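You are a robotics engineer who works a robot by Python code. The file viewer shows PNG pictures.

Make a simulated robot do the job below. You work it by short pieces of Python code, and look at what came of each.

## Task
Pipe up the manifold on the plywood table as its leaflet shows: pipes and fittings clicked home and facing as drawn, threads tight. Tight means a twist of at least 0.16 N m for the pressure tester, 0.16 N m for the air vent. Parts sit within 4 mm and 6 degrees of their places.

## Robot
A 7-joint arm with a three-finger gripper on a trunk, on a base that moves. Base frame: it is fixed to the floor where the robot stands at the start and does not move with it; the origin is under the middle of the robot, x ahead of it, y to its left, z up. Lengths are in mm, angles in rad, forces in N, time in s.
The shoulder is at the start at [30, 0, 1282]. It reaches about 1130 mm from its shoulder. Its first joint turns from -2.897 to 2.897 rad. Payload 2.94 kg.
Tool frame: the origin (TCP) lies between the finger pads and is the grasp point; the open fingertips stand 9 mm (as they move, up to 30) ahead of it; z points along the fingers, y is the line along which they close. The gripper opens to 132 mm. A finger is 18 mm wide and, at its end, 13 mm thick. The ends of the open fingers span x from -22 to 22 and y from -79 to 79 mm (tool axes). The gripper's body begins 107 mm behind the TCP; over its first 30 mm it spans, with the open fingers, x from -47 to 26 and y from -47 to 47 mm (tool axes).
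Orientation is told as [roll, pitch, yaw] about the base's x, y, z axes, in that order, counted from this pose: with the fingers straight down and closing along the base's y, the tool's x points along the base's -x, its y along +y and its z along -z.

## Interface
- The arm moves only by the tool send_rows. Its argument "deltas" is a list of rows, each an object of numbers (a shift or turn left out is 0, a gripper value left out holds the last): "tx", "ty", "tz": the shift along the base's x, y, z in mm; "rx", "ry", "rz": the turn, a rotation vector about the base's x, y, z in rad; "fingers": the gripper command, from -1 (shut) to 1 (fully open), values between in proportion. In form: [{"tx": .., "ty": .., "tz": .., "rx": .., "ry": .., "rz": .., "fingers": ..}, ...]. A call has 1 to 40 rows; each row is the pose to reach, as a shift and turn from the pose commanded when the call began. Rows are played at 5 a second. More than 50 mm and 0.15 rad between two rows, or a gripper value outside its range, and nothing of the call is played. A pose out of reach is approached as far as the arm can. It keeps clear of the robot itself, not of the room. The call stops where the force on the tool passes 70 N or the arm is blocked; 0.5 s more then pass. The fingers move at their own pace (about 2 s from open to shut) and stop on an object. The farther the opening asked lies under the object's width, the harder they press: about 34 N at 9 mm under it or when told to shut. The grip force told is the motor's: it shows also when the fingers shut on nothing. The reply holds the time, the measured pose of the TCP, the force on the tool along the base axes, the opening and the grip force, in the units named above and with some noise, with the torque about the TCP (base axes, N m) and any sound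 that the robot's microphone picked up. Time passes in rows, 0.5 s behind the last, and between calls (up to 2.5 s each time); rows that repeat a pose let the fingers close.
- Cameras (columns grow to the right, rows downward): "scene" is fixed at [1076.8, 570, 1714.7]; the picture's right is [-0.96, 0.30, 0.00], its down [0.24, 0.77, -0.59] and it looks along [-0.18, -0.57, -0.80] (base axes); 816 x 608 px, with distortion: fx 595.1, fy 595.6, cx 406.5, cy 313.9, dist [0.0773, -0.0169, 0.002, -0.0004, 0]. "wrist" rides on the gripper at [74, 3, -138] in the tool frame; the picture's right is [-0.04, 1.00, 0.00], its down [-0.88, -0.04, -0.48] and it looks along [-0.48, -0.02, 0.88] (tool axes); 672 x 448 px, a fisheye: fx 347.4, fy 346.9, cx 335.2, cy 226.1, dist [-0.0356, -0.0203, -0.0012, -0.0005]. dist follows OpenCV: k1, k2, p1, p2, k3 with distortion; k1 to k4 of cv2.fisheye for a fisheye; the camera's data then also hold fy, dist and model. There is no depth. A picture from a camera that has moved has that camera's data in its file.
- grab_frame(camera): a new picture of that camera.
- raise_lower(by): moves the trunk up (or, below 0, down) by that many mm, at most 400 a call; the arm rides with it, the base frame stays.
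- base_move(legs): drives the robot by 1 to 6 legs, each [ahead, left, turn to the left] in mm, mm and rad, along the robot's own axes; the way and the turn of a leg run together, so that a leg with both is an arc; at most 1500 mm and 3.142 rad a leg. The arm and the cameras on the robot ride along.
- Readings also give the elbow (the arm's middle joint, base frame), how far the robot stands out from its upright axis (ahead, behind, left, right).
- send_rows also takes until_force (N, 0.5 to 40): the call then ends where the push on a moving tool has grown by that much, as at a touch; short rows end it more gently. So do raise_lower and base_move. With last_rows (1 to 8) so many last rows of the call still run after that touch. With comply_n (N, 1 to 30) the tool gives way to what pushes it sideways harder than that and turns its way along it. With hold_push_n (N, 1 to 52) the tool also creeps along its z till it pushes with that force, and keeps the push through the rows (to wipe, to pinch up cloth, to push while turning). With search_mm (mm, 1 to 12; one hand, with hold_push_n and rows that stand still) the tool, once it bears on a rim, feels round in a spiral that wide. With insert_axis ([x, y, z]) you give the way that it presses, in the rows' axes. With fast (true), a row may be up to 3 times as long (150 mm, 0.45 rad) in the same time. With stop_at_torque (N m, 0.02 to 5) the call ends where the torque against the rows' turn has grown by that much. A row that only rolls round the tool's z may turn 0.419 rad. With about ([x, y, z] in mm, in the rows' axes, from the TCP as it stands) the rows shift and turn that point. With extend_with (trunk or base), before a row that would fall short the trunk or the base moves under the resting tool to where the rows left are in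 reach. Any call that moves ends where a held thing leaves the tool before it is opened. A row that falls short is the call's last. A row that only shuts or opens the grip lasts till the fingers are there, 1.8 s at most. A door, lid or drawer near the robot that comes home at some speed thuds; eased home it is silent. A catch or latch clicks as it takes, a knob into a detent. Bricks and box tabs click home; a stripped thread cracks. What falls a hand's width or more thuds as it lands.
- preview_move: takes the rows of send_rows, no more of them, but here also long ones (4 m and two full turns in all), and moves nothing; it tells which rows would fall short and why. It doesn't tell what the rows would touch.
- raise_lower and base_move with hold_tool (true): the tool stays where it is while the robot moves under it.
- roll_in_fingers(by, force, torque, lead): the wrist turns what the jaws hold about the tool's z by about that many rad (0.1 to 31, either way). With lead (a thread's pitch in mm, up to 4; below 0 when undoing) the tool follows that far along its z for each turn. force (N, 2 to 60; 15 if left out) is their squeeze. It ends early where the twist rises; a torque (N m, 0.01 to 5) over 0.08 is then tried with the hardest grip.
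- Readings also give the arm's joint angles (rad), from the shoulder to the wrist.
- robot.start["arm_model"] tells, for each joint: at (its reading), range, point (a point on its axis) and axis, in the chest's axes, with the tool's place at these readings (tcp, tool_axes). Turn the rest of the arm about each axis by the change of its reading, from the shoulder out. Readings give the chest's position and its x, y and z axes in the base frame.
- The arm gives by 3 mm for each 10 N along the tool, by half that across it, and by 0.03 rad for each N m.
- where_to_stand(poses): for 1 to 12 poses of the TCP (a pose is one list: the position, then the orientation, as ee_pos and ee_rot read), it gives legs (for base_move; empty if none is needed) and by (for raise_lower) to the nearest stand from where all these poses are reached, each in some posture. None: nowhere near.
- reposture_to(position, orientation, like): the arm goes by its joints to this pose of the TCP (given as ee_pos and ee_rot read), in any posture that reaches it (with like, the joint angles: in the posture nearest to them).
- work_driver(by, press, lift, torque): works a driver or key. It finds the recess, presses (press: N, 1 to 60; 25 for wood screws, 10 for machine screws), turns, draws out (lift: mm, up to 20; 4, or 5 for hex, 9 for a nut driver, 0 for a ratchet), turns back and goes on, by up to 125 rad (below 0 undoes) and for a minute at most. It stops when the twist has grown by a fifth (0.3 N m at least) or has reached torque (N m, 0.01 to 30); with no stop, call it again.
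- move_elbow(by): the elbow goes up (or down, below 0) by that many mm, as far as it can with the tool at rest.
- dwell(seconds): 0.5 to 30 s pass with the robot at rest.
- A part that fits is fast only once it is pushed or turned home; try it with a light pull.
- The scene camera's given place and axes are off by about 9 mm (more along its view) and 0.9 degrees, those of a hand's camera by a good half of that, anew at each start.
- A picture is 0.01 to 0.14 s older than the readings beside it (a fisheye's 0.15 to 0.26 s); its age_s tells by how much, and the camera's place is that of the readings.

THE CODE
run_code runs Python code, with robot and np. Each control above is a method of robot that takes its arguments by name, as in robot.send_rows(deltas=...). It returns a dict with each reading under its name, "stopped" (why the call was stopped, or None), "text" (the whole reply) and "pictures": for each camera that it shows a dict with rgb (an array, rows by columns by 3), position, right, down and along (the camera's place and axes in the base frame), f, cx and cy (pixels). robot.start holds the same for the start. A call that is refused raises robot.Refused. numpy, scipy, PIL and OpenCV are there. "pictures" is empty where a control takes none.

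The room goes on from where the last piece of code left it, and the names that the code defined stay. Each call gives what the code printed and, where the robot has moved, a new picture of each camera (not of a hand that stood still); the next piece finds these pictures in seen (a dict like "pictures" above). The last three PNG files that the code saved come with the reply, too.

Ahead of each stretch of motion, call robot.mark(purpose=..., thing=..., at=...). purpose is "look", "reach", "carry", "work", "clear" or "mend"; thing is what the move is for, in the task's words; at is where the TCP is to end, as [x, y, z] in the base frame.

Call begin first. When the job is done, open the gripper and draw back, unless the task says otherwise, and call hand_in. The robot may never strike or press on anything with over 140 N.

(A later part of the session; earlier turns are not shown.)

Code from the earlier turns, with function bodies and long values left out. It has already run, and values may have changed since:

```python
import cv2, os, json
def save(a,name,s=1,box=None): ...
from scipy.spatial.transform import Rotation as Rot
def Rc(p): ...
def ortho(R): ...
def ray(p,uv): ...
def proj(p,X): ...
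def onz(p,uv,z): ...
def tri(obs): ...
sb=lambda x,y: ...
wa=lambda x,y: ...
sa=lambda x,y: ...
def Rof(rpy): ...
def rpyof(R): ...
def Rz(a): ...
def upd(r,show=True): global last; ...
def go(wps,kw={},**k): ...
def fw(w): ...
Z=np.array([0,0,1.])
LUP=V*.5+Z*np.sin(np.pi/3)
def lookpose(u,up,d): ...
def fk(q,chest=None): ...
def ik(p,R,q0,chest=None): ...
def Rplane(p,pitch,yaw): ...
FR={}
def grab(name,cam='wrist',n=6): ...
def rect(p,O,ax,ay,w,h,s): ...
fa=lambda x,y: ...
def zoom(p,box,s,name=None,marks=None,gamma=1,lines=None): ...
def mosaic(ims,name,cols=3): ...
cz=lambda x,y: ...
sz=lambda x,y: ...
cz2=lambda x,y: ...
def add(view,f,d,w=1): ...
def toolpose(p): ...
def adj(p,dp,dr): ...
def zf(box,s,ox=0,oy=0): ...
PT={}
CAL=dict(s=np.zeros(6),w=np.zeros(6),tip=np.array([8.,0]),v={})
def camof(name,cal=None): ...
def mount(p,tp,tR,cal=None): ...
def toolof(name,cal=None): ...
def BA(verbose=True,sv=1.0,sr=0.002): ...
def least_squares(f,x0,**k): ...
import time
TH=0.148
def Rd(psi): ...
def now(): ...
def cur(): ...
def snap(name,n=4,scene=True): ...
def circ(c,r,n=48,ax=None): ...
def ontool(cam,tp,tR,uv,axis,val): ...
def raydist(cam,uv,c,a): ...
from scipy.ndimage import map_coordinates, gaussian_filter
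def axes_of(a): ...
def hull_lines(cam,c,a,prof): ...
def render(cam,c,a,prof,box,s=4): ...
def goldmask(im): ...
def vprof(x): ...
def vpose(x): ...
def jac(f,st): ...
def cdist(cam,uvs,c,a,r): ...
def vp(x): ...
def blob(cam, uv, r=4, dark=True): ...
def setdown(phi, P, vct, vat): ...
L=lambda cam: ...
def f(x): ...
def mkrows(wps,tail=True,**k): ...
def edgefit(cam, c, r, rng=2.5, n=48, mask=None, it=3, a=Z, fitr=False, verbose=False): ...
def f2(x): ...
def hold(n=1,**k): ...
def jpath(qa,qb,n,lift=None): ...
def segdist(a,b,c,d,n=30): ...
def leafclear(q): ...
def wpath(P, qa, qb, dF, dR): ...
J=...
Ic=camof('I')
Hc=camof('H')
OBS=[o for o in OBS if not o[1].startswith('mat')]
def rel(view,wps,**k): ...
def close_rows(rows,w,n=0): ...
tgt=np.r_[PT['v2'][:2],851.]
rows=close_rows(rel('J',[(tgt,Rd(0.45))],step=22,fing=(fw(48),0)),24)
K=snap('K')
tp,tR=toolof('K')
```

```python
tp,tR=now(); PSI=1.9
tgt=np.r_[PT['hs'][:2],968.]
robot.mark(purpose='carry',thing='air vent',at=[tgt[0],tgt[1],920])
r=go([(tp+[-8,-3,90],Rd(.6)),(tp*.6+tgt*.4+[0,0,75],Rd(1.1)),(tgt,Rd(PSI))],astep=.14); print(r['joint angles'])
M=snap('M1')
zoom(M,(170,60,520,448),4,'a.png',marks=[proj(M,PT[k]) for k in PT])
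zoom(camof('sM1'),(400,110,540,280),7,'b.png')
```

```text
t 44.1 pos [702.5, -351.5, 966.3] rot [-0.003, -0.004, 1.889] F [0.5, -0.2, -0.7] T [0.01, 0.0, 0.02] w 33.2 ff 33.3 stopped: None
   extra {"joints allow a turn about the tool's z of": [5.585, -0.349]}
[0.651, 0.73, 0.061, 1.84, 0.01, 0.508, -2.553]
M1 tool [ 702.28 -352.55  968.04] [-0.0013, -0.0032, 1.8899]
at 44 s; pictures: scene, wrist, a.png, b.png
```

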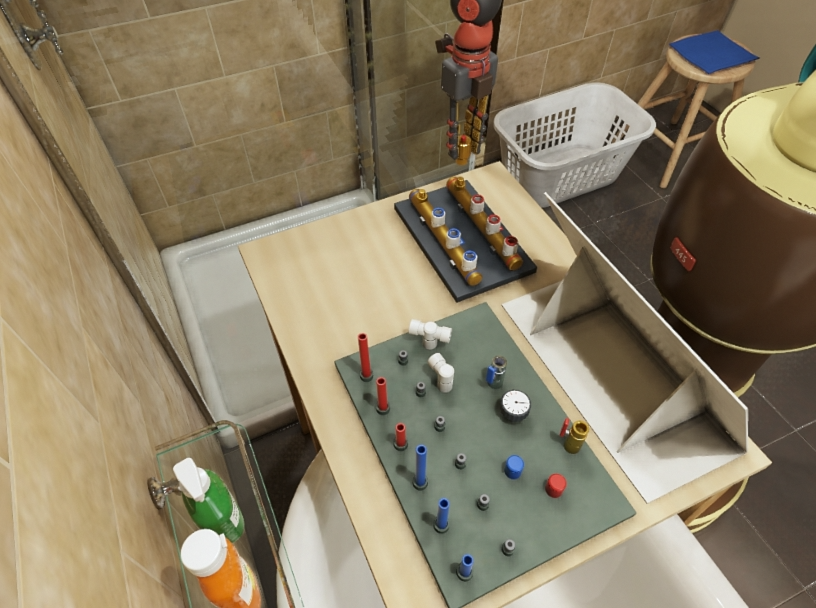

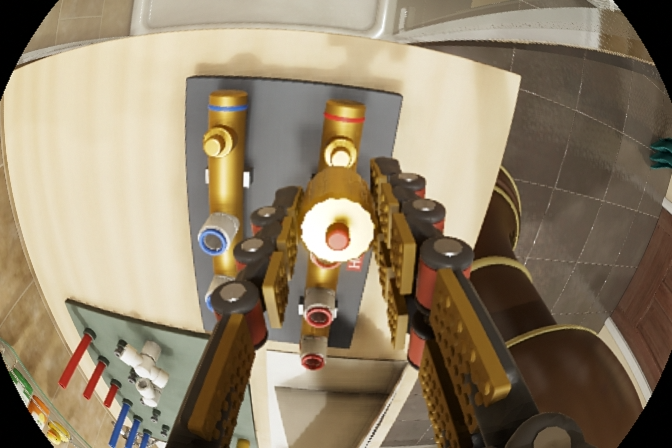

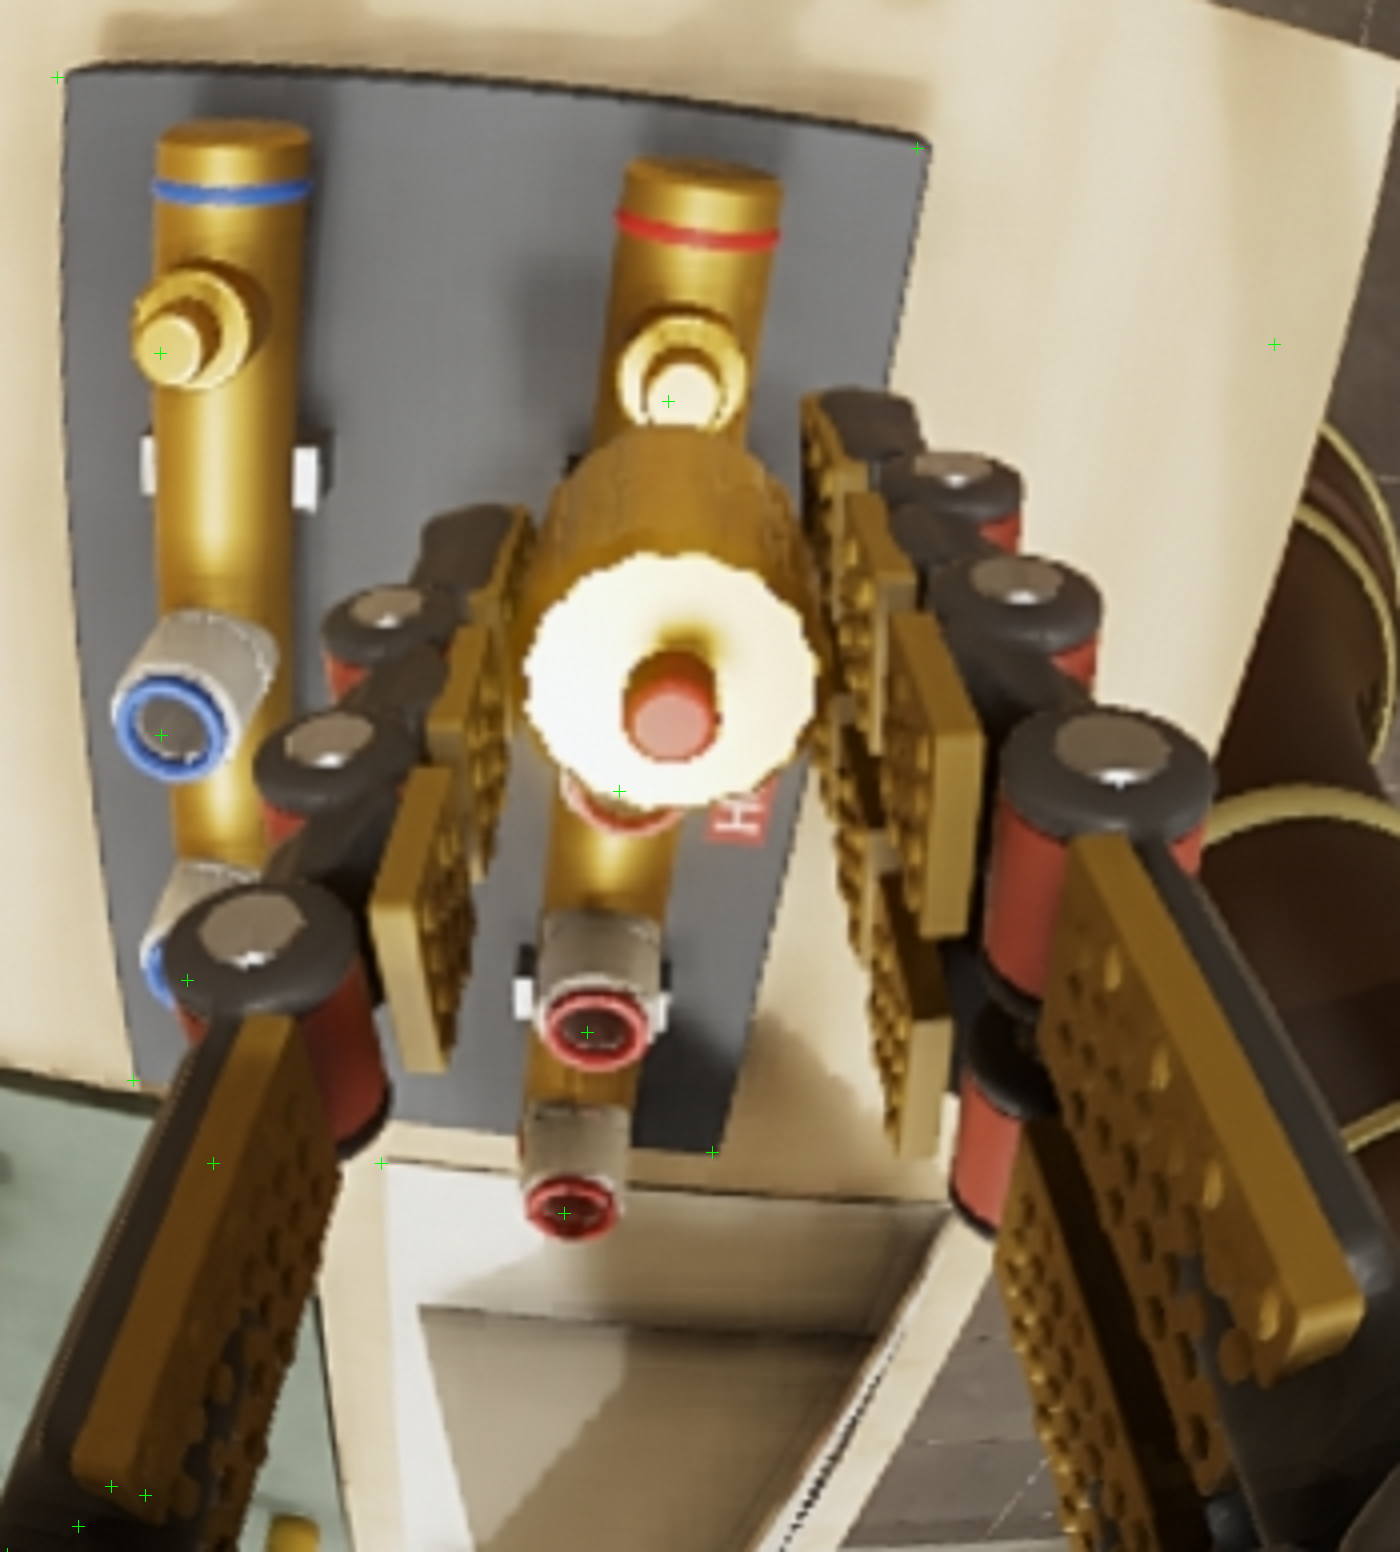

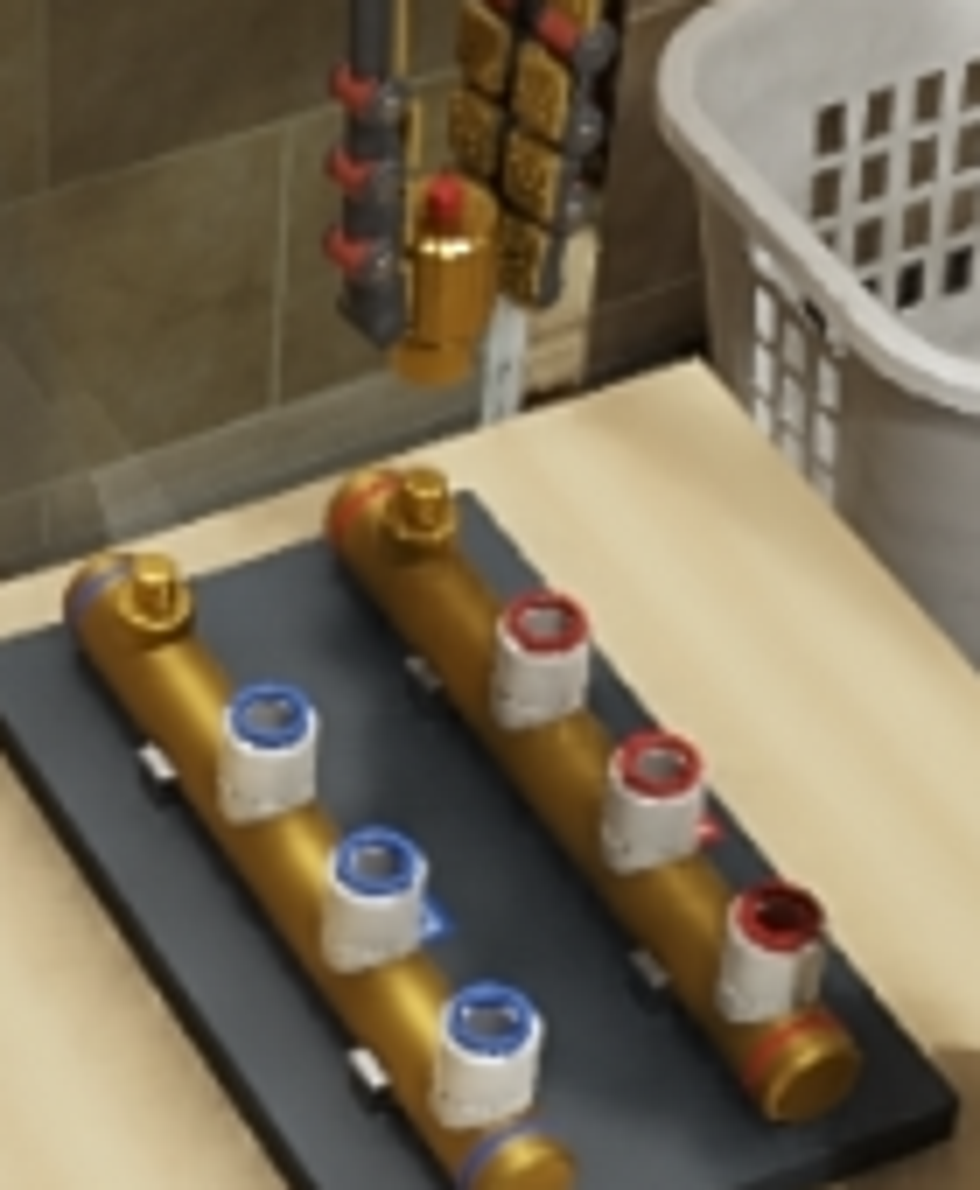

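```python
add('M1',zf((170,60),4),dict(hs=(683,397),cs=(168,346),c1=(170,730),h2=(597,1031),h3=(572,1211),plFR=(66,76),plNR=(931,148),plNL=(721,1153),plFL=(138,1080),stR=(386,1163)))
BA(False,sv=1.3)
def report(views,pts):
    for v in views: print(v,CAL['v'][v][:3].round(1),(CAL['v'][v][3:]*57.3).round(2),[(o[1],(proj(camof(v),PT[o[1]])-o[2]).round(1).tolist()) for o in OBS if o[0]==v and np.abs(proj(camof(v),PT[o[1]])-o[2]).max()>.5])
    print({k:PT[k].round(1).tolist() for k in pts})
report(['C','E','F','H','I','J','M1'],['hs','cs','h1','h2','h3','c1','c2','c3'])
tp,tR=toolof('M1'); print('stud in tool',tR.T@(PT['hs']-tp))
Mc=camof('M1'); print('pip in tool',ontool(Mc,tp,tR,zf((170,60),4)(672,720),2,-8.5))
print('pip in scene',proj(camof('sM1'),tp+tR@[0,0,-8.5]),zf((400,110),7)(446,184))
```

```text
cost 51.25434957534888 scene [-15.37   3.83  11.54] [ 0.66 -0.45 -0.38] wrist [-2.07 -0.29 10.4 ] [-0.5  -0.18  0.02] sd [0.41 0.35 0.95] [0.1  0.09 0.08] tip [7.39 0.27]
C [1.7 0.3 0.8] [ 0.05 -0.03 -0.04] [('capr', [-0.6, 0.6]), ('tblFR', [0.2, -0.9]), ('plFL', [0.7, 0.1])]
E [-0.9 -0.3  1.9] [ 0.   -0.09  0.01] []
F [-1.1  0.2  0.5] [-0.03  0.06 -0.02] []
H [-0.4 -0.4 -1.4] [-0.03 -0.02  0.01] []
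I [ 0.  -1.2 -1.7] [-0.12 -0.09  0.05] [('c1', [-0.2, -0.6])]
J [-0.4  0.1  0.2] [-0.06  0.06  0.01] []
M1 [1.2 0.8 0. ] [-0.01 -0.06  0.03] []
{'hs': [701.4, -352.2, 870.6], 'cs': [790.4, -339.2, 870.4], 'h1': [690.2, -277.3, 876.2], 'h2': [680.7, -213.5, 876.2], 'h3': [671.1, -148.9, 876.2], 'c1': [779.5, -264.6, 876.3], 'c2': [769.5, -200.2, 876.2], 'c3': [760.3, -135.8, 876.2]}
stud in tool [ 0.03  2.36 97.51]
pip in tool [ 0.66  0.26 -8.5 ]
pip in scene [462.9  135.89] (463.2142857142857, 135.78571428571428)
at 44 s; pictures: none, as the robot has not moved
```

```python
inh=np.array([0.4,0.2,52.])
R=Rd(PSI); tgt=PT['hs']+[0,0,4]-R@inh
r=upd(robot.send_rows(deltas=rel('M1',[(tgt,R)],step=22)))
print(now()[0]+CAL['v']['M1'][:3]-tgt)
robot.mark(purpose='work',thing='air vent',at=(tgt-[0,0,15]).tolist())
r=upd(robot.send_rows(deltas=hold(6,tz=0),hold_push_n=8,search_mm=3)); print(r['text'])
N=snap('N1')
mosaic([zoom(N,(240,100,440,310),4),zoom(FR['sN1'],(420,130,500,220),9)],'a.png',2)
```

```text
t 45.4 pos [701.0, -351.7, 926.6] rot [-0.002, -0.005, 1.899] F [-0.6, -0.1, -1.6] T [-0.03, 0.0, 0.02] w 33.2 ff 33.5 stopped: None
   extra {"joints allow a turn about the tool's z of": [5.585, -0.349]}
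[ 1.56  1.19 -0.65]
t 51.1 pos [701.1, -353.5, 915.5] rot [-0.005, -0.011, 1.901] F [3.1, 6.3, -1.0] T [0.06, -0.01, 0.02] w 33.2 ff 32.7 stopped: stopped in row 6: it sank and bears again, or is held from two sides; the commanded pose is now the measured one
   extra {'mean force': [0.51, -1.62, 5.68], "joints allow a turn about the tool's z of": [5.585, -0.349], 'the tool went since the first touch': [0.0, -0.4, -0.1], 'stopped in row 6': 'it sank and bears again, or is held from two sides; the commanded pose is now the measured one'}
time: 51.1
ee_pos: [701.1, -353.5, 915.5]
ee_rot: [-0.005, -0.011, 1.901]
force: [3.1, 6.3, -1.0]
mean force: [0.51, -1.62, 5.68]
torque: [0.06, -0.01, 0.02]
width: 33.2
finger_force: 32.7
joint angles: [0.658, 0.805, 0.105, 1.792, 0.03, 0.442, -2.588]
elbow: [526.7, -222.3, 1544.1]
joints allow a turn about the tool's z of: [5.585, -0.349]
the tool went since the first touch: [0.0, -0.4, -0.1]
trunk travel left (down, up): [-348.0, 192.0]
robot x, y, heading: [208.4, -2.3, -0.003]
stands out: [558.0, 284.0, 270.0, 447.0]
chest position: [216.0, -1.7, 1281.0]
chest axes: [[1.0, -0.0024, -0.005], [0.0024, 1.0, 0.0016], [0.005, -0.0016, 1.0]]
stopped in row 6: it sank and bears again, or is held from two sides; the commanded pose is now the measured one
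N1 tool [ 702.97 -352.73  917.02] [-0.0055, -0.0121, 1.9007]
at 51 s; pictures: scene, wrist, a.png
```

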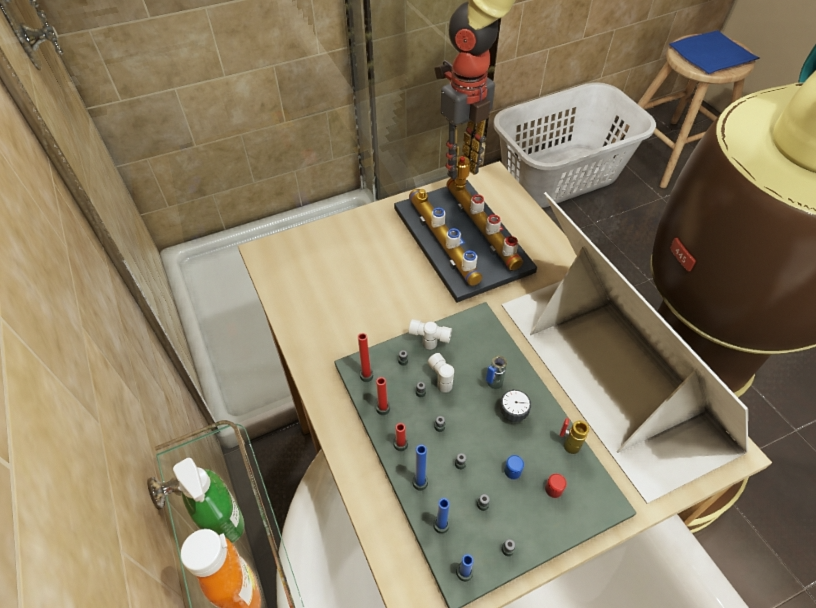

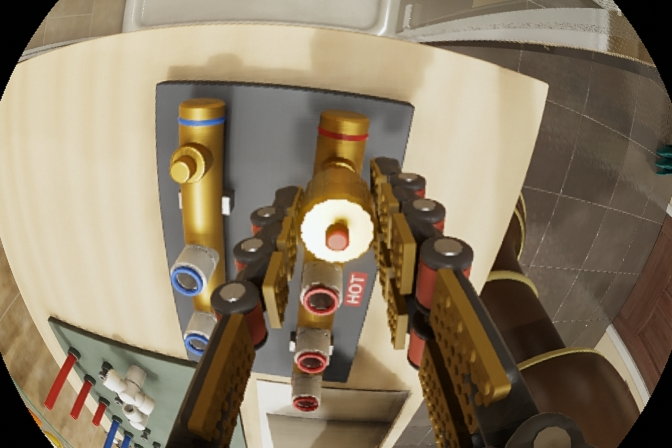

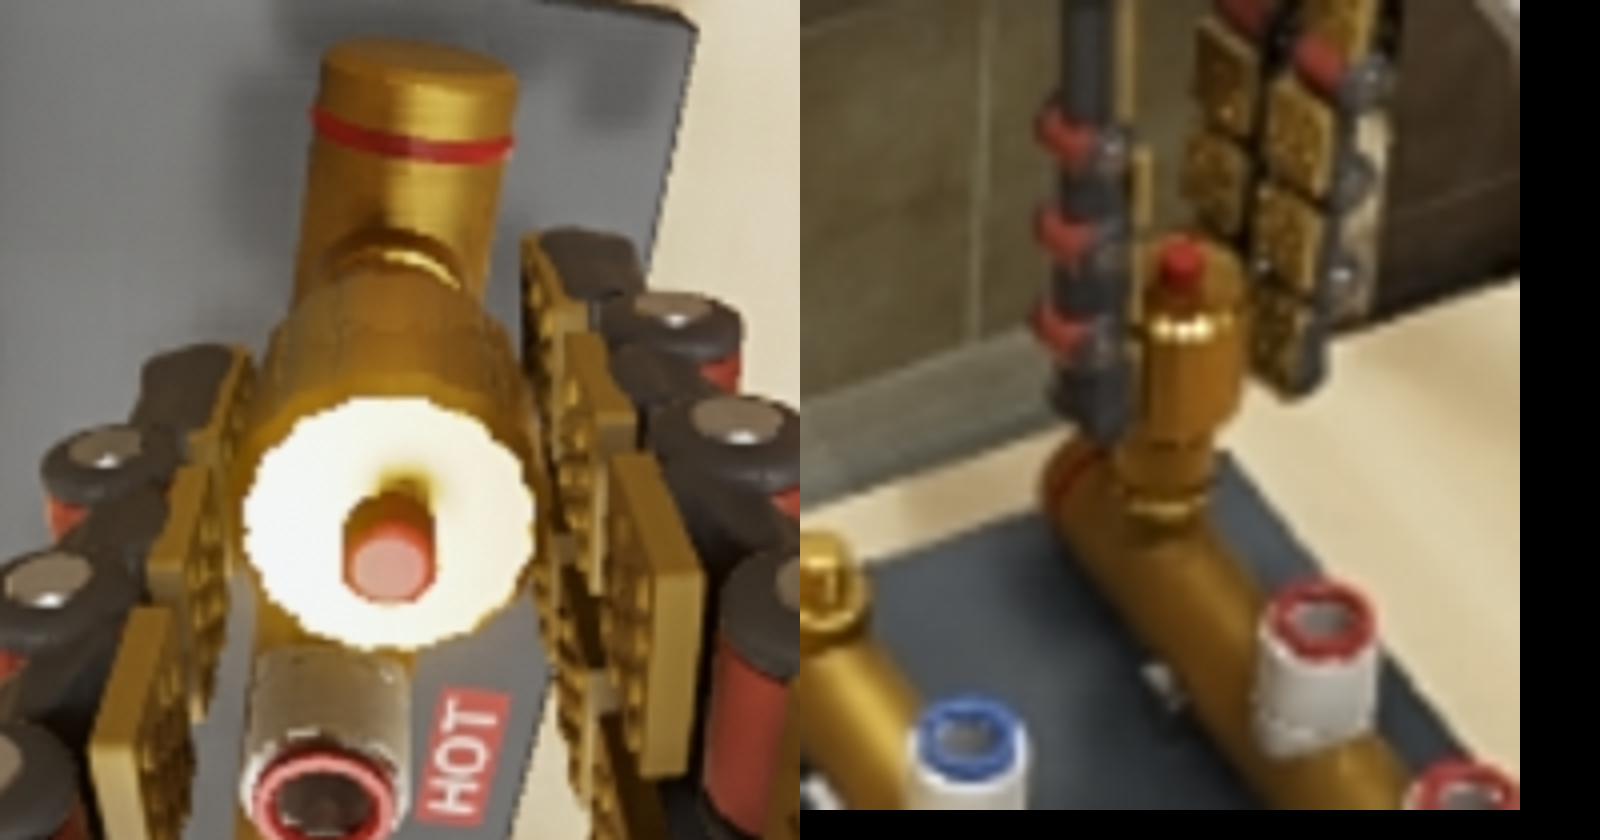

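```python
def turnrows(total,da=0.38,shift=(0,0,0),Rc_=None,first=True):
    Rc_=np.eye(3) if Rc_ is None else Rc_
    rows=[]; n=int(np.ceil(abs(total)/da))
    for a in ([0] if first else [])+list(np.linspace(0,total,n+1)[1:]):
        rv=Rot.from_matrix(Rz(a)@Rc_).as_rotvec()
        rows.append(dict(tx=float(shift[0]),ty=float(shift[1]),tz=float(shift[2]),rx=float(rv[0]),ry=float(rv[1]),rz=float(rv[2])))
    return rows
tp,tR=now(); Rcorr=Rd(rpyof(tR)[2])@tR.T
rows=turnrows(-5.4,shift=(0.9,0.6,0),Rc_=Rcorr)
r=upd(robot.send_rows(deltas=rows,hold_push_n=7,stop_at_torque=0.2)); print(r['text'])
N=snap('N2')
mosaic([zoom(N,(240,100,440,310),4),zoom(FR['sN2'],(420,130,500,220),9)],'a.png',2)
```

```text
t 55.2 pos [701.4, -352.7, 913.4] rot [-0.004, 0.008, 2.787] F [-2.1, 4.1, 5.0] T [-0.04, 0.0, 0.07] w 33.2 ff 32.8 stopped: None
   extra {"joints allow a turn about the tool's z of": [0.175, -5.76]}
time: 55.2
ee_pos: [701.4, -352.7, 913.4]
ee_rot: [-0.004, 0.008, 2.787]
force: [-2.1, 4.1, 5.0]
torque: [-0.04, 0.0, 0.07]
width: 33.2
finger_force: 32.8
joint angles: [0.654, 0.744, 0.227, 1.728, 0.017, 0.435, 2.822]
elbow: [526.1, -221.3, 1541.1]
joints allow a turn about the tool's z of: [0.175, -5.76]
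trunk travel left (down, up): [-348.0, 192.0]
robot x, y, heading: [208.4, -2.3, -0.003]
stands out: [583.0, 284.0, 270.0, 416.0]
chest position: [216.4, -1.6, 1283.9]
chest axes: [[1.0, -0.0022, -0.004], [0.0022, 1.0, 0.0013], [0.004, -0.0013, 1.0]]
N2 tool [ 701.34 -351.7   915.46] [-0.0042, 0.0048, 2.7895]
at 55 s; pictures: scene, wrist, a.png
```

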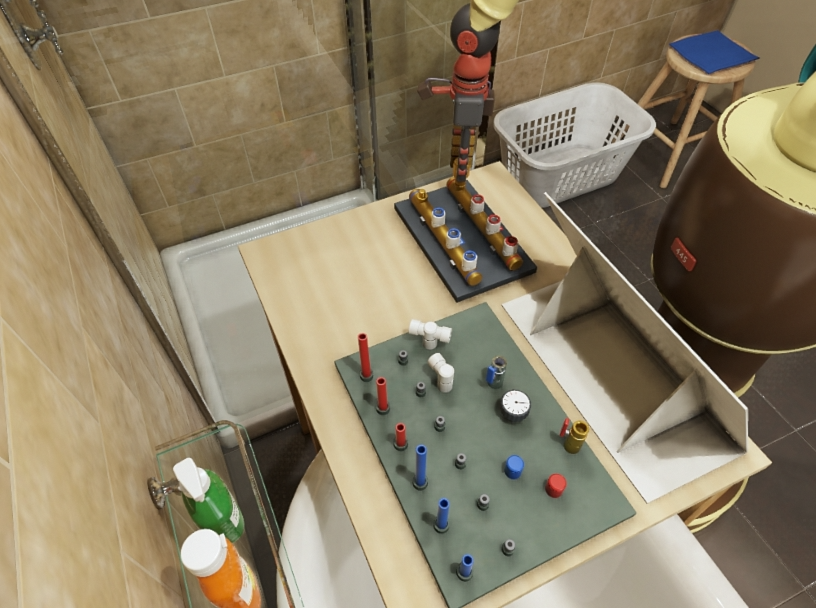

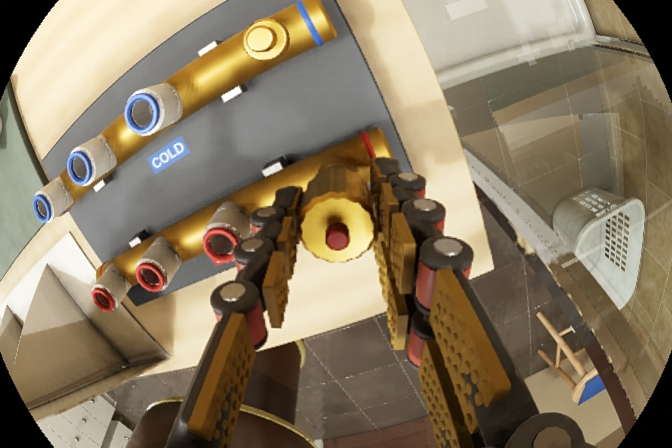

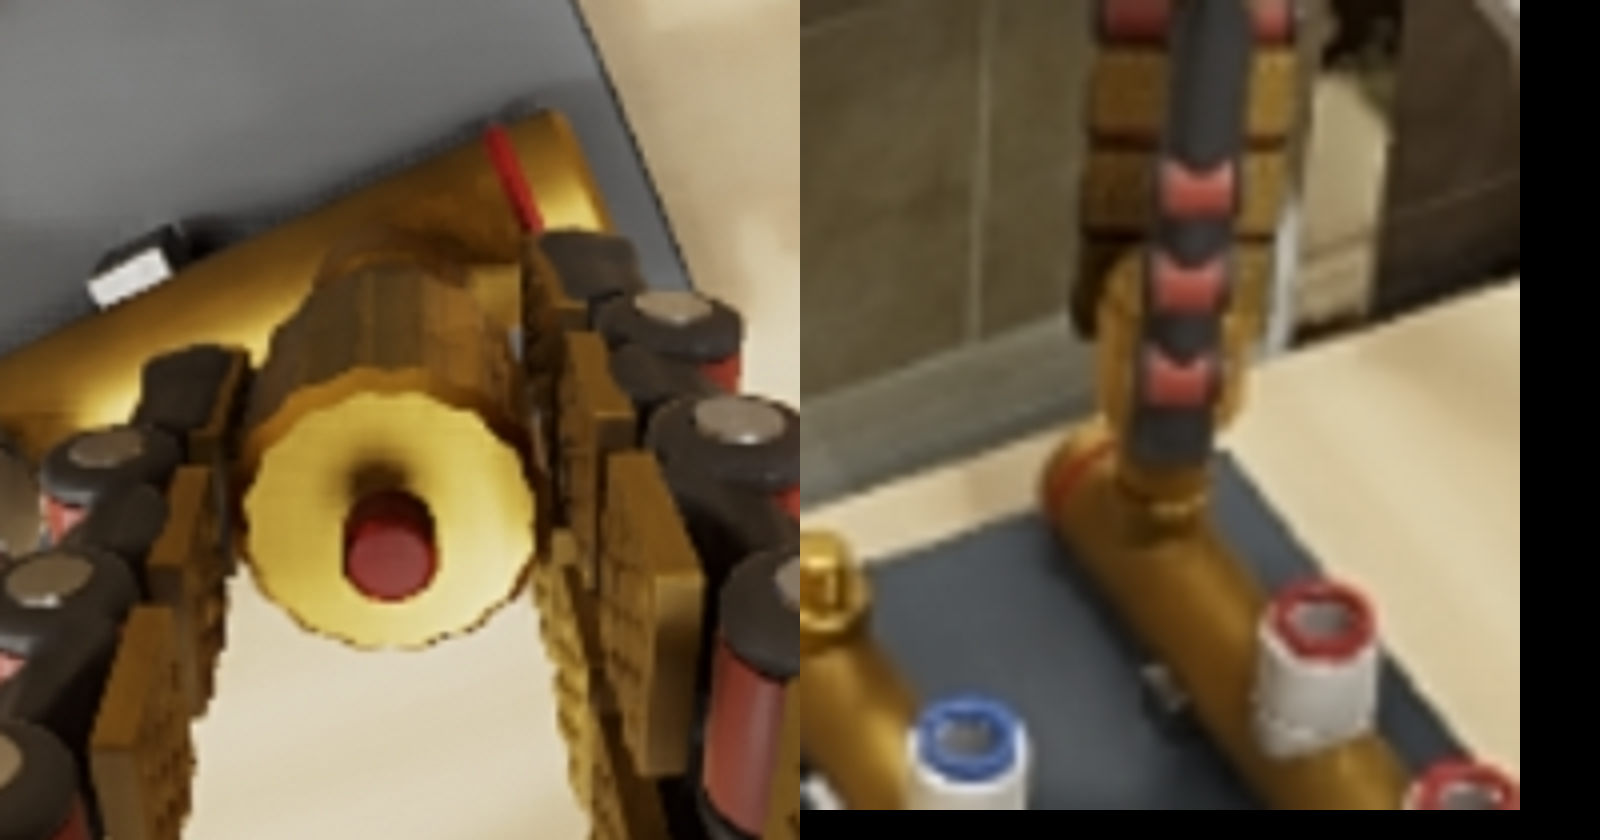

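```python
r=upd(robot.roll_in_fingers(by=20,torque=0.25,lead=2.0)); print(r['text'])
N=snap('N3')
mosaic([zoom(N,(240,100,440,310),4),zoom(FR['sN3'],(420,130,500,220),9)],'a.png',2)
```

```text
t 120.6 pos [702.0, -353.3, 912.0] rot [0.007, -0.009, -0.289] F [0.8, 0.2, 0.3] T [-0.02, -0.01, 0.02] w 50.1 ff 0.1 stopped: the twist at the wrist rose to the torque asked for
   extra {'mean force': [-0.39, 0.31, -0.04], 'fingers rolled': 13.299, 'strokes': 7}
time: 120.6
ee_pos: [702.0, -353.3, 912.0]
ee_rot: [0.007, -0.009, -0.289]
force: [0.8, 0.2, 0.3]
mean force: [-0.39, 0.31, -0.04]
torque: [-0.02, -0.01, 0.02]
width: 50.1
finger_force: 0.1
joint angles: [0.656, 0.574, 0.565, 1.508, 0.021, 0.483, -0.389]
elbow: [509.8, -210.7, 1525.6]
trunk travel left (down, up): [-348.0, 192.0]
robot x, y, heading: [208.5, -2.3, -0.003]
stands out: [556.0, 284.0, 270.0, 418.0]
chest position: [217.2, -2.8, 1284.6]
chest axes: [[1.0, -0.0022, -0.0045], [0.0023, 1.0, 0.0021], [0.0045, -0.0021, 1.0]]
fingers rolled: 13.299
strokes: 7
stopped: the twist at the wrist rose to the torque asked for
N3 tool [ 702.7  -352.5   913.08] [0.0054, -0.0094, -0.2877]
at 121 s; pictures: scene, wrist, a.png
```

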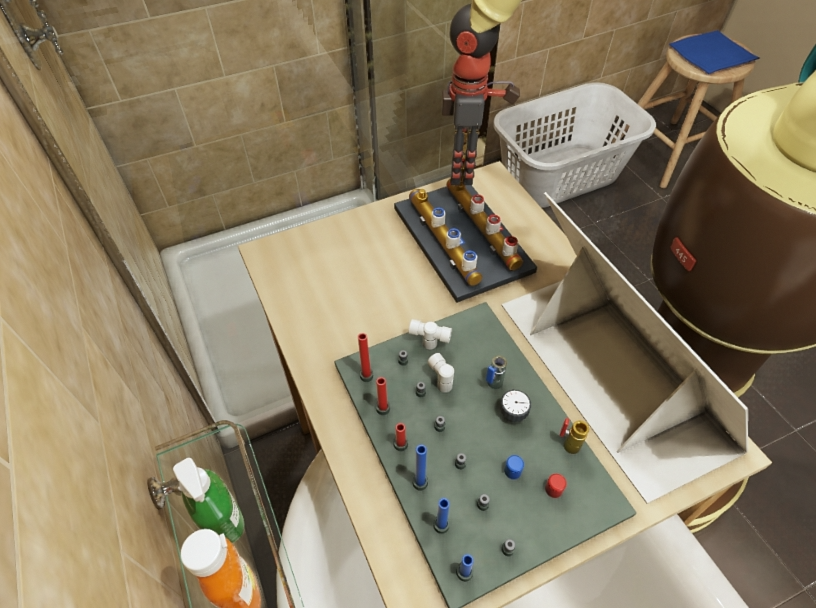

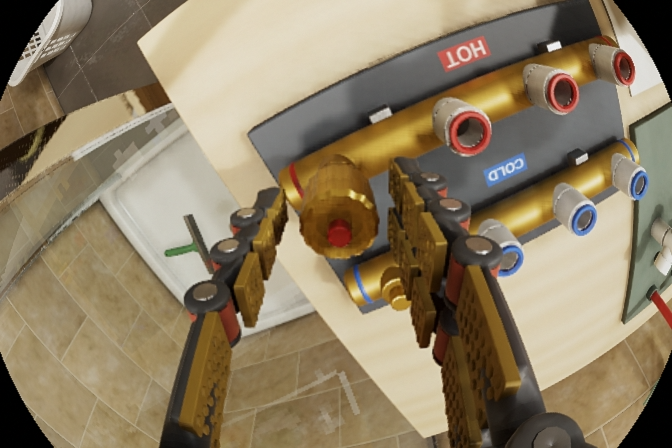

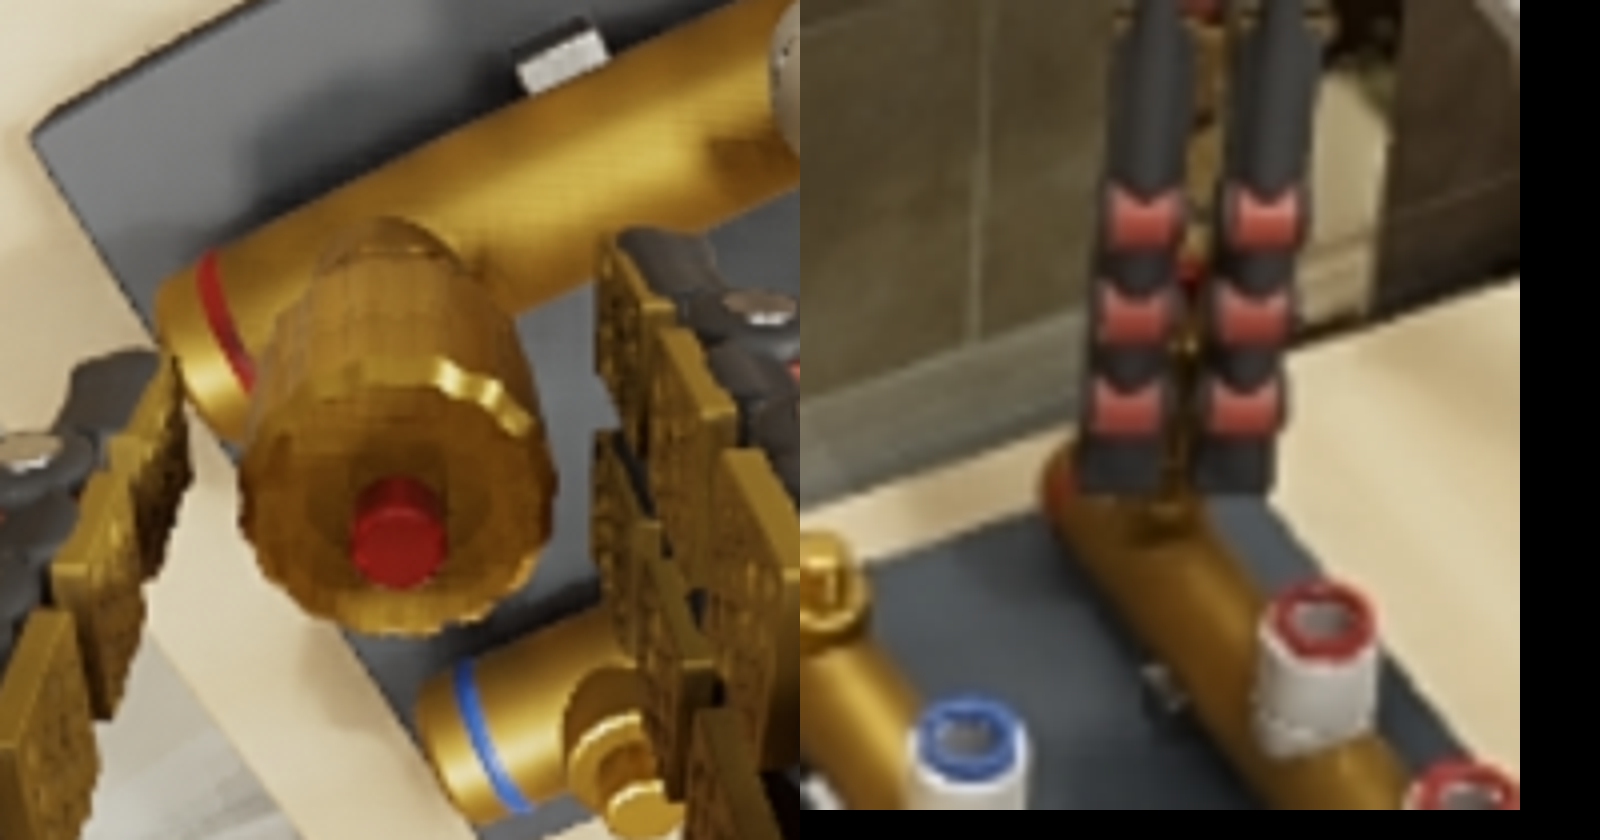

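```python
def collet(cam,c,red,verbose=False):
    # match a rendered collet (ring with side wall) to the colour mask; returns the pixel of its top centre
    c=np.array(c,float); u0=proj(cam,c); sc=np.linalg.norm(proj(cam,circ(c,12,8))-u0,axis=1).max()
    box=np.r_[np.floor(u0-sc-8),np.ceil(u0+sc+8)].astype(int)
    if box[0]<0 or box[1]<0 or box[2]>cam['rgb'].shape[1] or box[3]>cam['rgb'].shape[0]: return None
    im=cam['rgb'][box[1]:box[3],box[0]:box[2]].astype(float); R_,G_,B_=im[...,0],im[...,1],im[...,2]
    m=np.clip(((R_-G_)/(R_+G_+20)-.08)/.2,0,1)*np.clip((1-(G_-B_)/(G_+B_+20)/.35)*3,0,1) if red else np.clip(((B_-R_)/(B_+R_+20)-.03)/.2,0,1)
    s=4; W=(box[2]-box[0])*s; Hh=(box[3]-box[1])*s
    def poly(P): 
        M=np.zeros((Hh,W),np.uint8); cv2.fillPoly(M,[np.round((((P-box[:2])+.5)*s-.5)*16).astype(np.int32)],255,cv2.LINE_8,4); return M/255.
    top=proj(cam,circ(c,CR[0])); bot=proj(cam,circ(c-Z*CR[2],CR[0]))
    outer=poly(cv2.convexHull(np.r_[top,bot].astype(np.float32))[:,0]); hole=poly(proj(cam,circ(c,CR[1])))*poly(proj(cam,circ(c-Z*CR[2],CR[1])))
    T=gaussian_filter(outer*(1-hole),2.5).astype(np.float32); Mu=cv2.resize(m.astype(np.float32),(W,Hh),interpolation=cv2.INTER_CUBIC)
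    k=6*s; res=cv2.matchTemplate(Mu,T[k:-k,k:-k],cv2.TM_CCOEFF_NORMED); j,i=np.unravel_index(res.argmax(),res.shape)
    if verbose: print(res.max().round(2),(i-k)/s,(j-k)/s)
    return u0+np.array([i-k,j-k])/s,res.max()
CR=[11.7,8.0,4.0]
SOCK=['h1','h2','h3','c1','c2','c3']
ims=[]
for v in ('N1','N2','N3','M1','S'):
    cam=camof(v)
    for k in SOCK:
        o=collet(cam,PT[k],k[0]=='h')
        if o is not None and o[1]>.8:
            old=[x for x in OBS if x[0]==v and x[1]==k]
            print(v,k,round(o[1],2),(o[0]-proj(cam,PT[k])).round(1),'hand pick diff',(o[0]-old[0][2]).round(1) if old else '')
            if v in('N2','N3') and len(ims)<8:
                u=o[0]; sh=u-proj(cam,PT[k]); b=(int(u[0])-28,int(u[1])-28,int(u[0])+28,int(u[1])+28)
                ims.append(zoom(cam,b,6,lines=[proj(cam,circ(PT[k],CR[0]))+sh,proj(cam,circ(PT[k],CR[1]))+sh]))
mosaic(ims,'a.png',4)
```

```text
N1 h1 0.8 [-2.5  2.2] hand pick diff 
N1 h2 0.85 [-2.   3.8] hand pick diff 
N1 h3 0.83 [-1.8  3. ] hand pick diff 
N1 c1 0.91 [-3.2  2.5] hand pick diff 
N3 h1 0.92 [1.5 3.5] hand pick diff 
N3 h2 0.8 [2.2 2.5] hand pick diff 
N3 c2 0.9 [2.  2.5] hand pick diff 
N3 c3 0.95 [1.8 2. ] hand pick diff 
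M1 c1 0.9 [-0.5  1.2] hand pick diff [-0.5  1.4]
S h1 0.91 [-0.2 -1. ] hand pick diff [ 0.  -0.8]
S h2 0.92 [ 0.  -0.8] hand pick diff [ 0.2 -0.6]
S c1 0.92 [ 0.2 -1. ] hand pick diff [ 0.2 -1. ]
S c2 0.88 [ 0. -1.] hand pick diff [-0.2 -0.9]
S c3 0.89 [ 0.5 -1. ] hand pick diff [ 0.2 -1. ]
at 121 s; pictures: a.png
```

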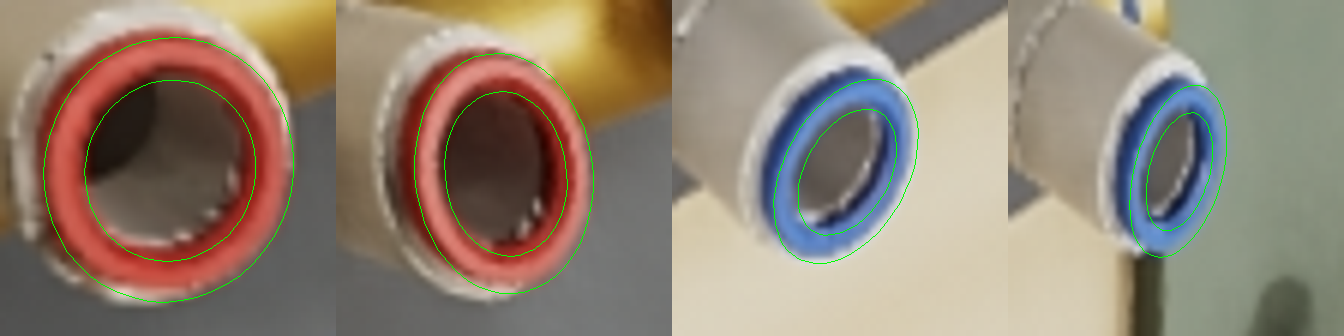

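```python
CR=[11.2,8.2,3.6]
for k in SOCK: PT[k]=PT[k]+[0,0,1.2]
def autocollets(v,thr=.8,keys=SOCK):
    global OBS
    cam=camof(v); n=0
    for k in keys:
        o=collet(cam,PT[k],k[0]=='h')
        if o is not None and o[1]>thr:
            OBS=[x for x in OBS if not(x[0]==v and x[1]==k)]; OBS.append((v,k,o[0],1.)); n+=1
    return n
keepH=[o for o in OBS if o[0] in('H','I') and o[1] in SOCK]
oldc=[o for o in OBS if o[1] in SOCK]
OBS=[o for o in OBS if o[1] not in SOCK]
for v in ('S','W0','A','C','J','M1','N1','N2','N3'): print(v,autocollets(v,.75))
OBS+=keepH
t=time.time(); BA(False,sv=1.3); print(time.time()-t)
report(['W0','C','E','F','H','I','J','M1','N1','N2','N3'],['hs','cs']+SOCK+['gauge'])
for v in ('N1','N2','N3'):
    tp,tR=toolof(v); print(v,'stud in tool',tR.T@(PT['hs']-tp))
```

```text
S 6
W0 6
A 4
C 4
J 1
M1 3
N1 5
N2 0
N3 6
cost 44.83537133377689 scene [-15.55   6.03  12.05] [ 0.77 -0.45 -0.45] wrist [-2.53 -0.25 10.3 ] [-0.36 -0.19 -0.02] sd [0.38 0.33 0.92] [0.08 0.08 0.07] tip [7.33 0.21]
11.751657724380493
W0 [-1.4 -0.3 -0.3] [ 0.12 -0.23  0.18] [('cs', [0.2, 0.6])]
C [1.9 0.4 0.2] [ 0.06 -0.12 -0.09] [('capr', [-0.7, 0.6]), ('tblFR', [0.3, -0.7])]
E [-1.  -0.4  1.5] [ 0.02 -0.06  0.01] []
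F [-1.1  0.1  0.2] [-0.02  0.03 -0.03] []
H [ 0.   0.3 -0.4] [ 0.06  0.03 -0.  ] []
I [ 0.5 -0.4 -0.9] [-0.04 -0.04  0.03] []
J [-0.3 -0.   0.4] [-0.05  0.06  0.01] []
M1 [1.5 0.5 0.3] [ 0.04 -0.03  0.03] []
N1 [-1.   0.  -1.4] [-0.05 -0.02  0.04] []
Traceback (most recent call last):
  File "code51", line 18, in <module>
    report(['W0','C','E','F','H','I','J','M1','N1','N2','N3'],['hs','cs']+SOCK+['gauge'])
    ~~~~~~^^^^^^^^^^^^^^^^^^^^^^^^^^^^^^^^^^^^^^^^^^^^^^^^^^^^^^^^^^^^^^^^^^^^^^^^^^^^^^^
  File "code46", line 5, in report
    for v in views: print(v,CAL['v'][v][:3].round(1),(CAL['v'][v][3:]*57.3).round(2),[(o[1],(proj(camof(v),PT[o[1]])-o[2]).round(1).tolist()) for o in OBS if o[0]==v and np.abs(proj(camof(v),PT[o[1]])-o[2]).max()>.5])
                            ~~~~~~~~^^^
KeyError: 'N2'
at 121 s; pictures: none, as the robot has not moved
```

```python
print({k:PT[k].round(1).tolist() for k in ['hs','cs']+SOCK+['gauge']})
MATZ=810.5
OB={}  # upright obstacles: name -> (x,y,radius,top)
def ob(n,p,r,top=None): OB[n]=(p[0],p[1],r,p[2] if top is None else top)
for k in ('redL','redM','redS','blueL','blueM','blueS'): ob(k,PT[k],7.5)
for i in range(1,7): ob(f'i{i}',PT[f'i{i}'],8)
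for k in SOCK: ob(k,PT[k],14)
ob('capb',PT['capb'],14); ob('capr',PT['capr'],14); ob('gauge',PT['gauge'],25); ob('vred',PT['vred'],30); ob('vblue',PT['vblue'],30); ob('tee',PT['tee'],40,868); ob('elbow',PT['elbow'],40,868)
ob('vent',PT['hs'],17.5,919); ob('cs',PT['cs'],12)
def handpts(w):
    h=w/2; P=[]
    for z,o in ((28,13),(5,19),(-18,20),(-40,22)):
        for y in (h,h+o):
            P+=[(x,y,z) for x in (-22,-11,0,11,22)]+[(x,-y,z) for x in (-9,0,9)]
    P+=[(x,s*max(h+22,47)*.95,-75) for x in (-15,15) for s in (-1,1)]
    P+=[(x,y,z) for x in (-50,-10,28) for y in (-55,0,55) for z in (-107,-150,-190)]
    P+=[(x,y,z) for x in (55,95) for y in (-15,21) for z in (-112,-160)]
    P+=[(55*np.cos(a),55*np.sin(a),z) for a in np.arange(8)*np.pi/4 for z in (-210,-270)]
    return np.array(P,float)
def clearance(rows,w,held=None,skip=(),p0=None,Rs=None):
    if p0 is None: p0,Rs=now()
    P=handpts(w)
    if held is not None: P=np.r_[P,[(held[0]*np.cos(a),held[0]*np.sin(a),z) for a in np.arange(8)*np.pi/4 for z in (held[1],held[1]/2)]]
    best={}; prev=np.zeros(6)
    u=PT['topL']-PT['topR']; Lw=np.linalg.norm(u); u/=Lw; dn=-LUP; nn=np.cross(u,dn)
    for row in rows:
        cur_=np.array([row.get(k,0) for k in ('tx','ty','tz','rx','ry','rz')],float)
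        for t in (.33,.66,1):
            d=prev+(cur_-prev)*t
            if np.linalg.norm(cur_[3:]-prev[3:])>1: d[3:]=cur_[3:]
            X=p0+d[:3]+P@(Rot.from_rotvec(d[3:]).as_matrix()@Rs).T
            for n,(x,y,r_,top) in OB.items():
                if n in skip: continue
                a=np.hypot(X[:,0]-x,X[:,1]-y)-r_; b=X[:,2]-top
                c=np.where((a<0)&(b<0),np.maximum(a,b),np.hypot(np.maximum(a,0),np.maximum(b,0))).min(); best[n]=min(best.get(n,1e9),c)
            Q=X-PT['topR']; a=Q@u; b=Q@dn
            c=np.sqrt((a-np.clip(a,0,Lw))**2+(b-np.clip(b,0,305))**2+(Q@nn)**2).min(); best['leaflet']=min(best.get('leaflet',1e9),c)
            best['glass']=min(best.get('glass',1e9),(X[:,1]+495).min())
        prev=cur_
    s=sorted(best.items(),key=lambda x:x[1]); print('clearance',[(n,round(c)) for n,c in s[:4]])
    return s[0][1]
def fly(wps,w,purpose,thing,at,held=None,skip=(),fing=None,minc=6,pre=[],**k):
    k.setdefault('astep',.14)
    rows=pre+mkrows(wps,fing=fing,**k); c=clearance(rows,w,held,skip)
    pv=robot.preview_move(deltas=rows)['text']
    if c<minc or not pv.startswith('every'):
        print('NOT PLAYED',pv); raise RuntimeError('path')
    robot.mark(purpose=purpose,thing=thing,at=[float(x) for x in at])
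    r=upd(robot.send_rows(deltas=rows)); print('   q',r['joint angles'],len(rows),'rows')
    if r['stopped']: raise RuntimeError('stopped')
    return r
tp,tR=now(); g=PT['gauge']; PSI=TH+np.pi/2
fly([(tp+[0,0,75],tR),([800,-130,1000],Rd(.6)),([g[0],g[1],975],Rd(PSI-.15)),([g[0],g[1],915],Rd(PSI))],72,'reach','pressure tester',[g[0],g[1],858],skip=('vent',),fing=(fw(72),.25))
O=snap('O1'); zoom(O,(130,0,560,400),3.5,'a.png',marks=[proj(O,PT[k]) for k in PT],lines=[proj(O,circ(g,25))])
```

```text
{'hs': [701.7, -352.6, 871.3], 'cs': [790.6, -339.4, 871.2], 'h1': [691.0, -278.3, 877.9], 'h2': [681.0, -214.1, 878.0], 'h3': [671.3, -149.7, 877.9], 'c1': [779.6, -264.8, 877.9], 'c2': [770.1, -200.5, 877.9], 'c3': [760.6, -136.2, 877.9], 'gauge': [789.7, 163.3, 849.7]}
clearance [('h1', 16), ('vblue', 25), ('vred', 39), ('gauge', 39)]
t 125.8 pos [789.0, 162.2, 914.8] rot [-0.003, -0.002, 1.712] F [0.1, 0.4, 0.4] T [-0.06, -0.02, -0.02] w 71.9 ff 0.0 stopped: None
   extra {"joints allow a turn about the tool's z of": [4.363, -1.571]}
   q [-0.288, 0.543, 0.593, 1.518, 0.003, 0.482, -1.429] 20 rows
O1 tool [790.11 163.4  916.2 ] [-0.0009, -0.0013, 1.7146]
at 126 s; pictures: scene, wrist, a.png
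```

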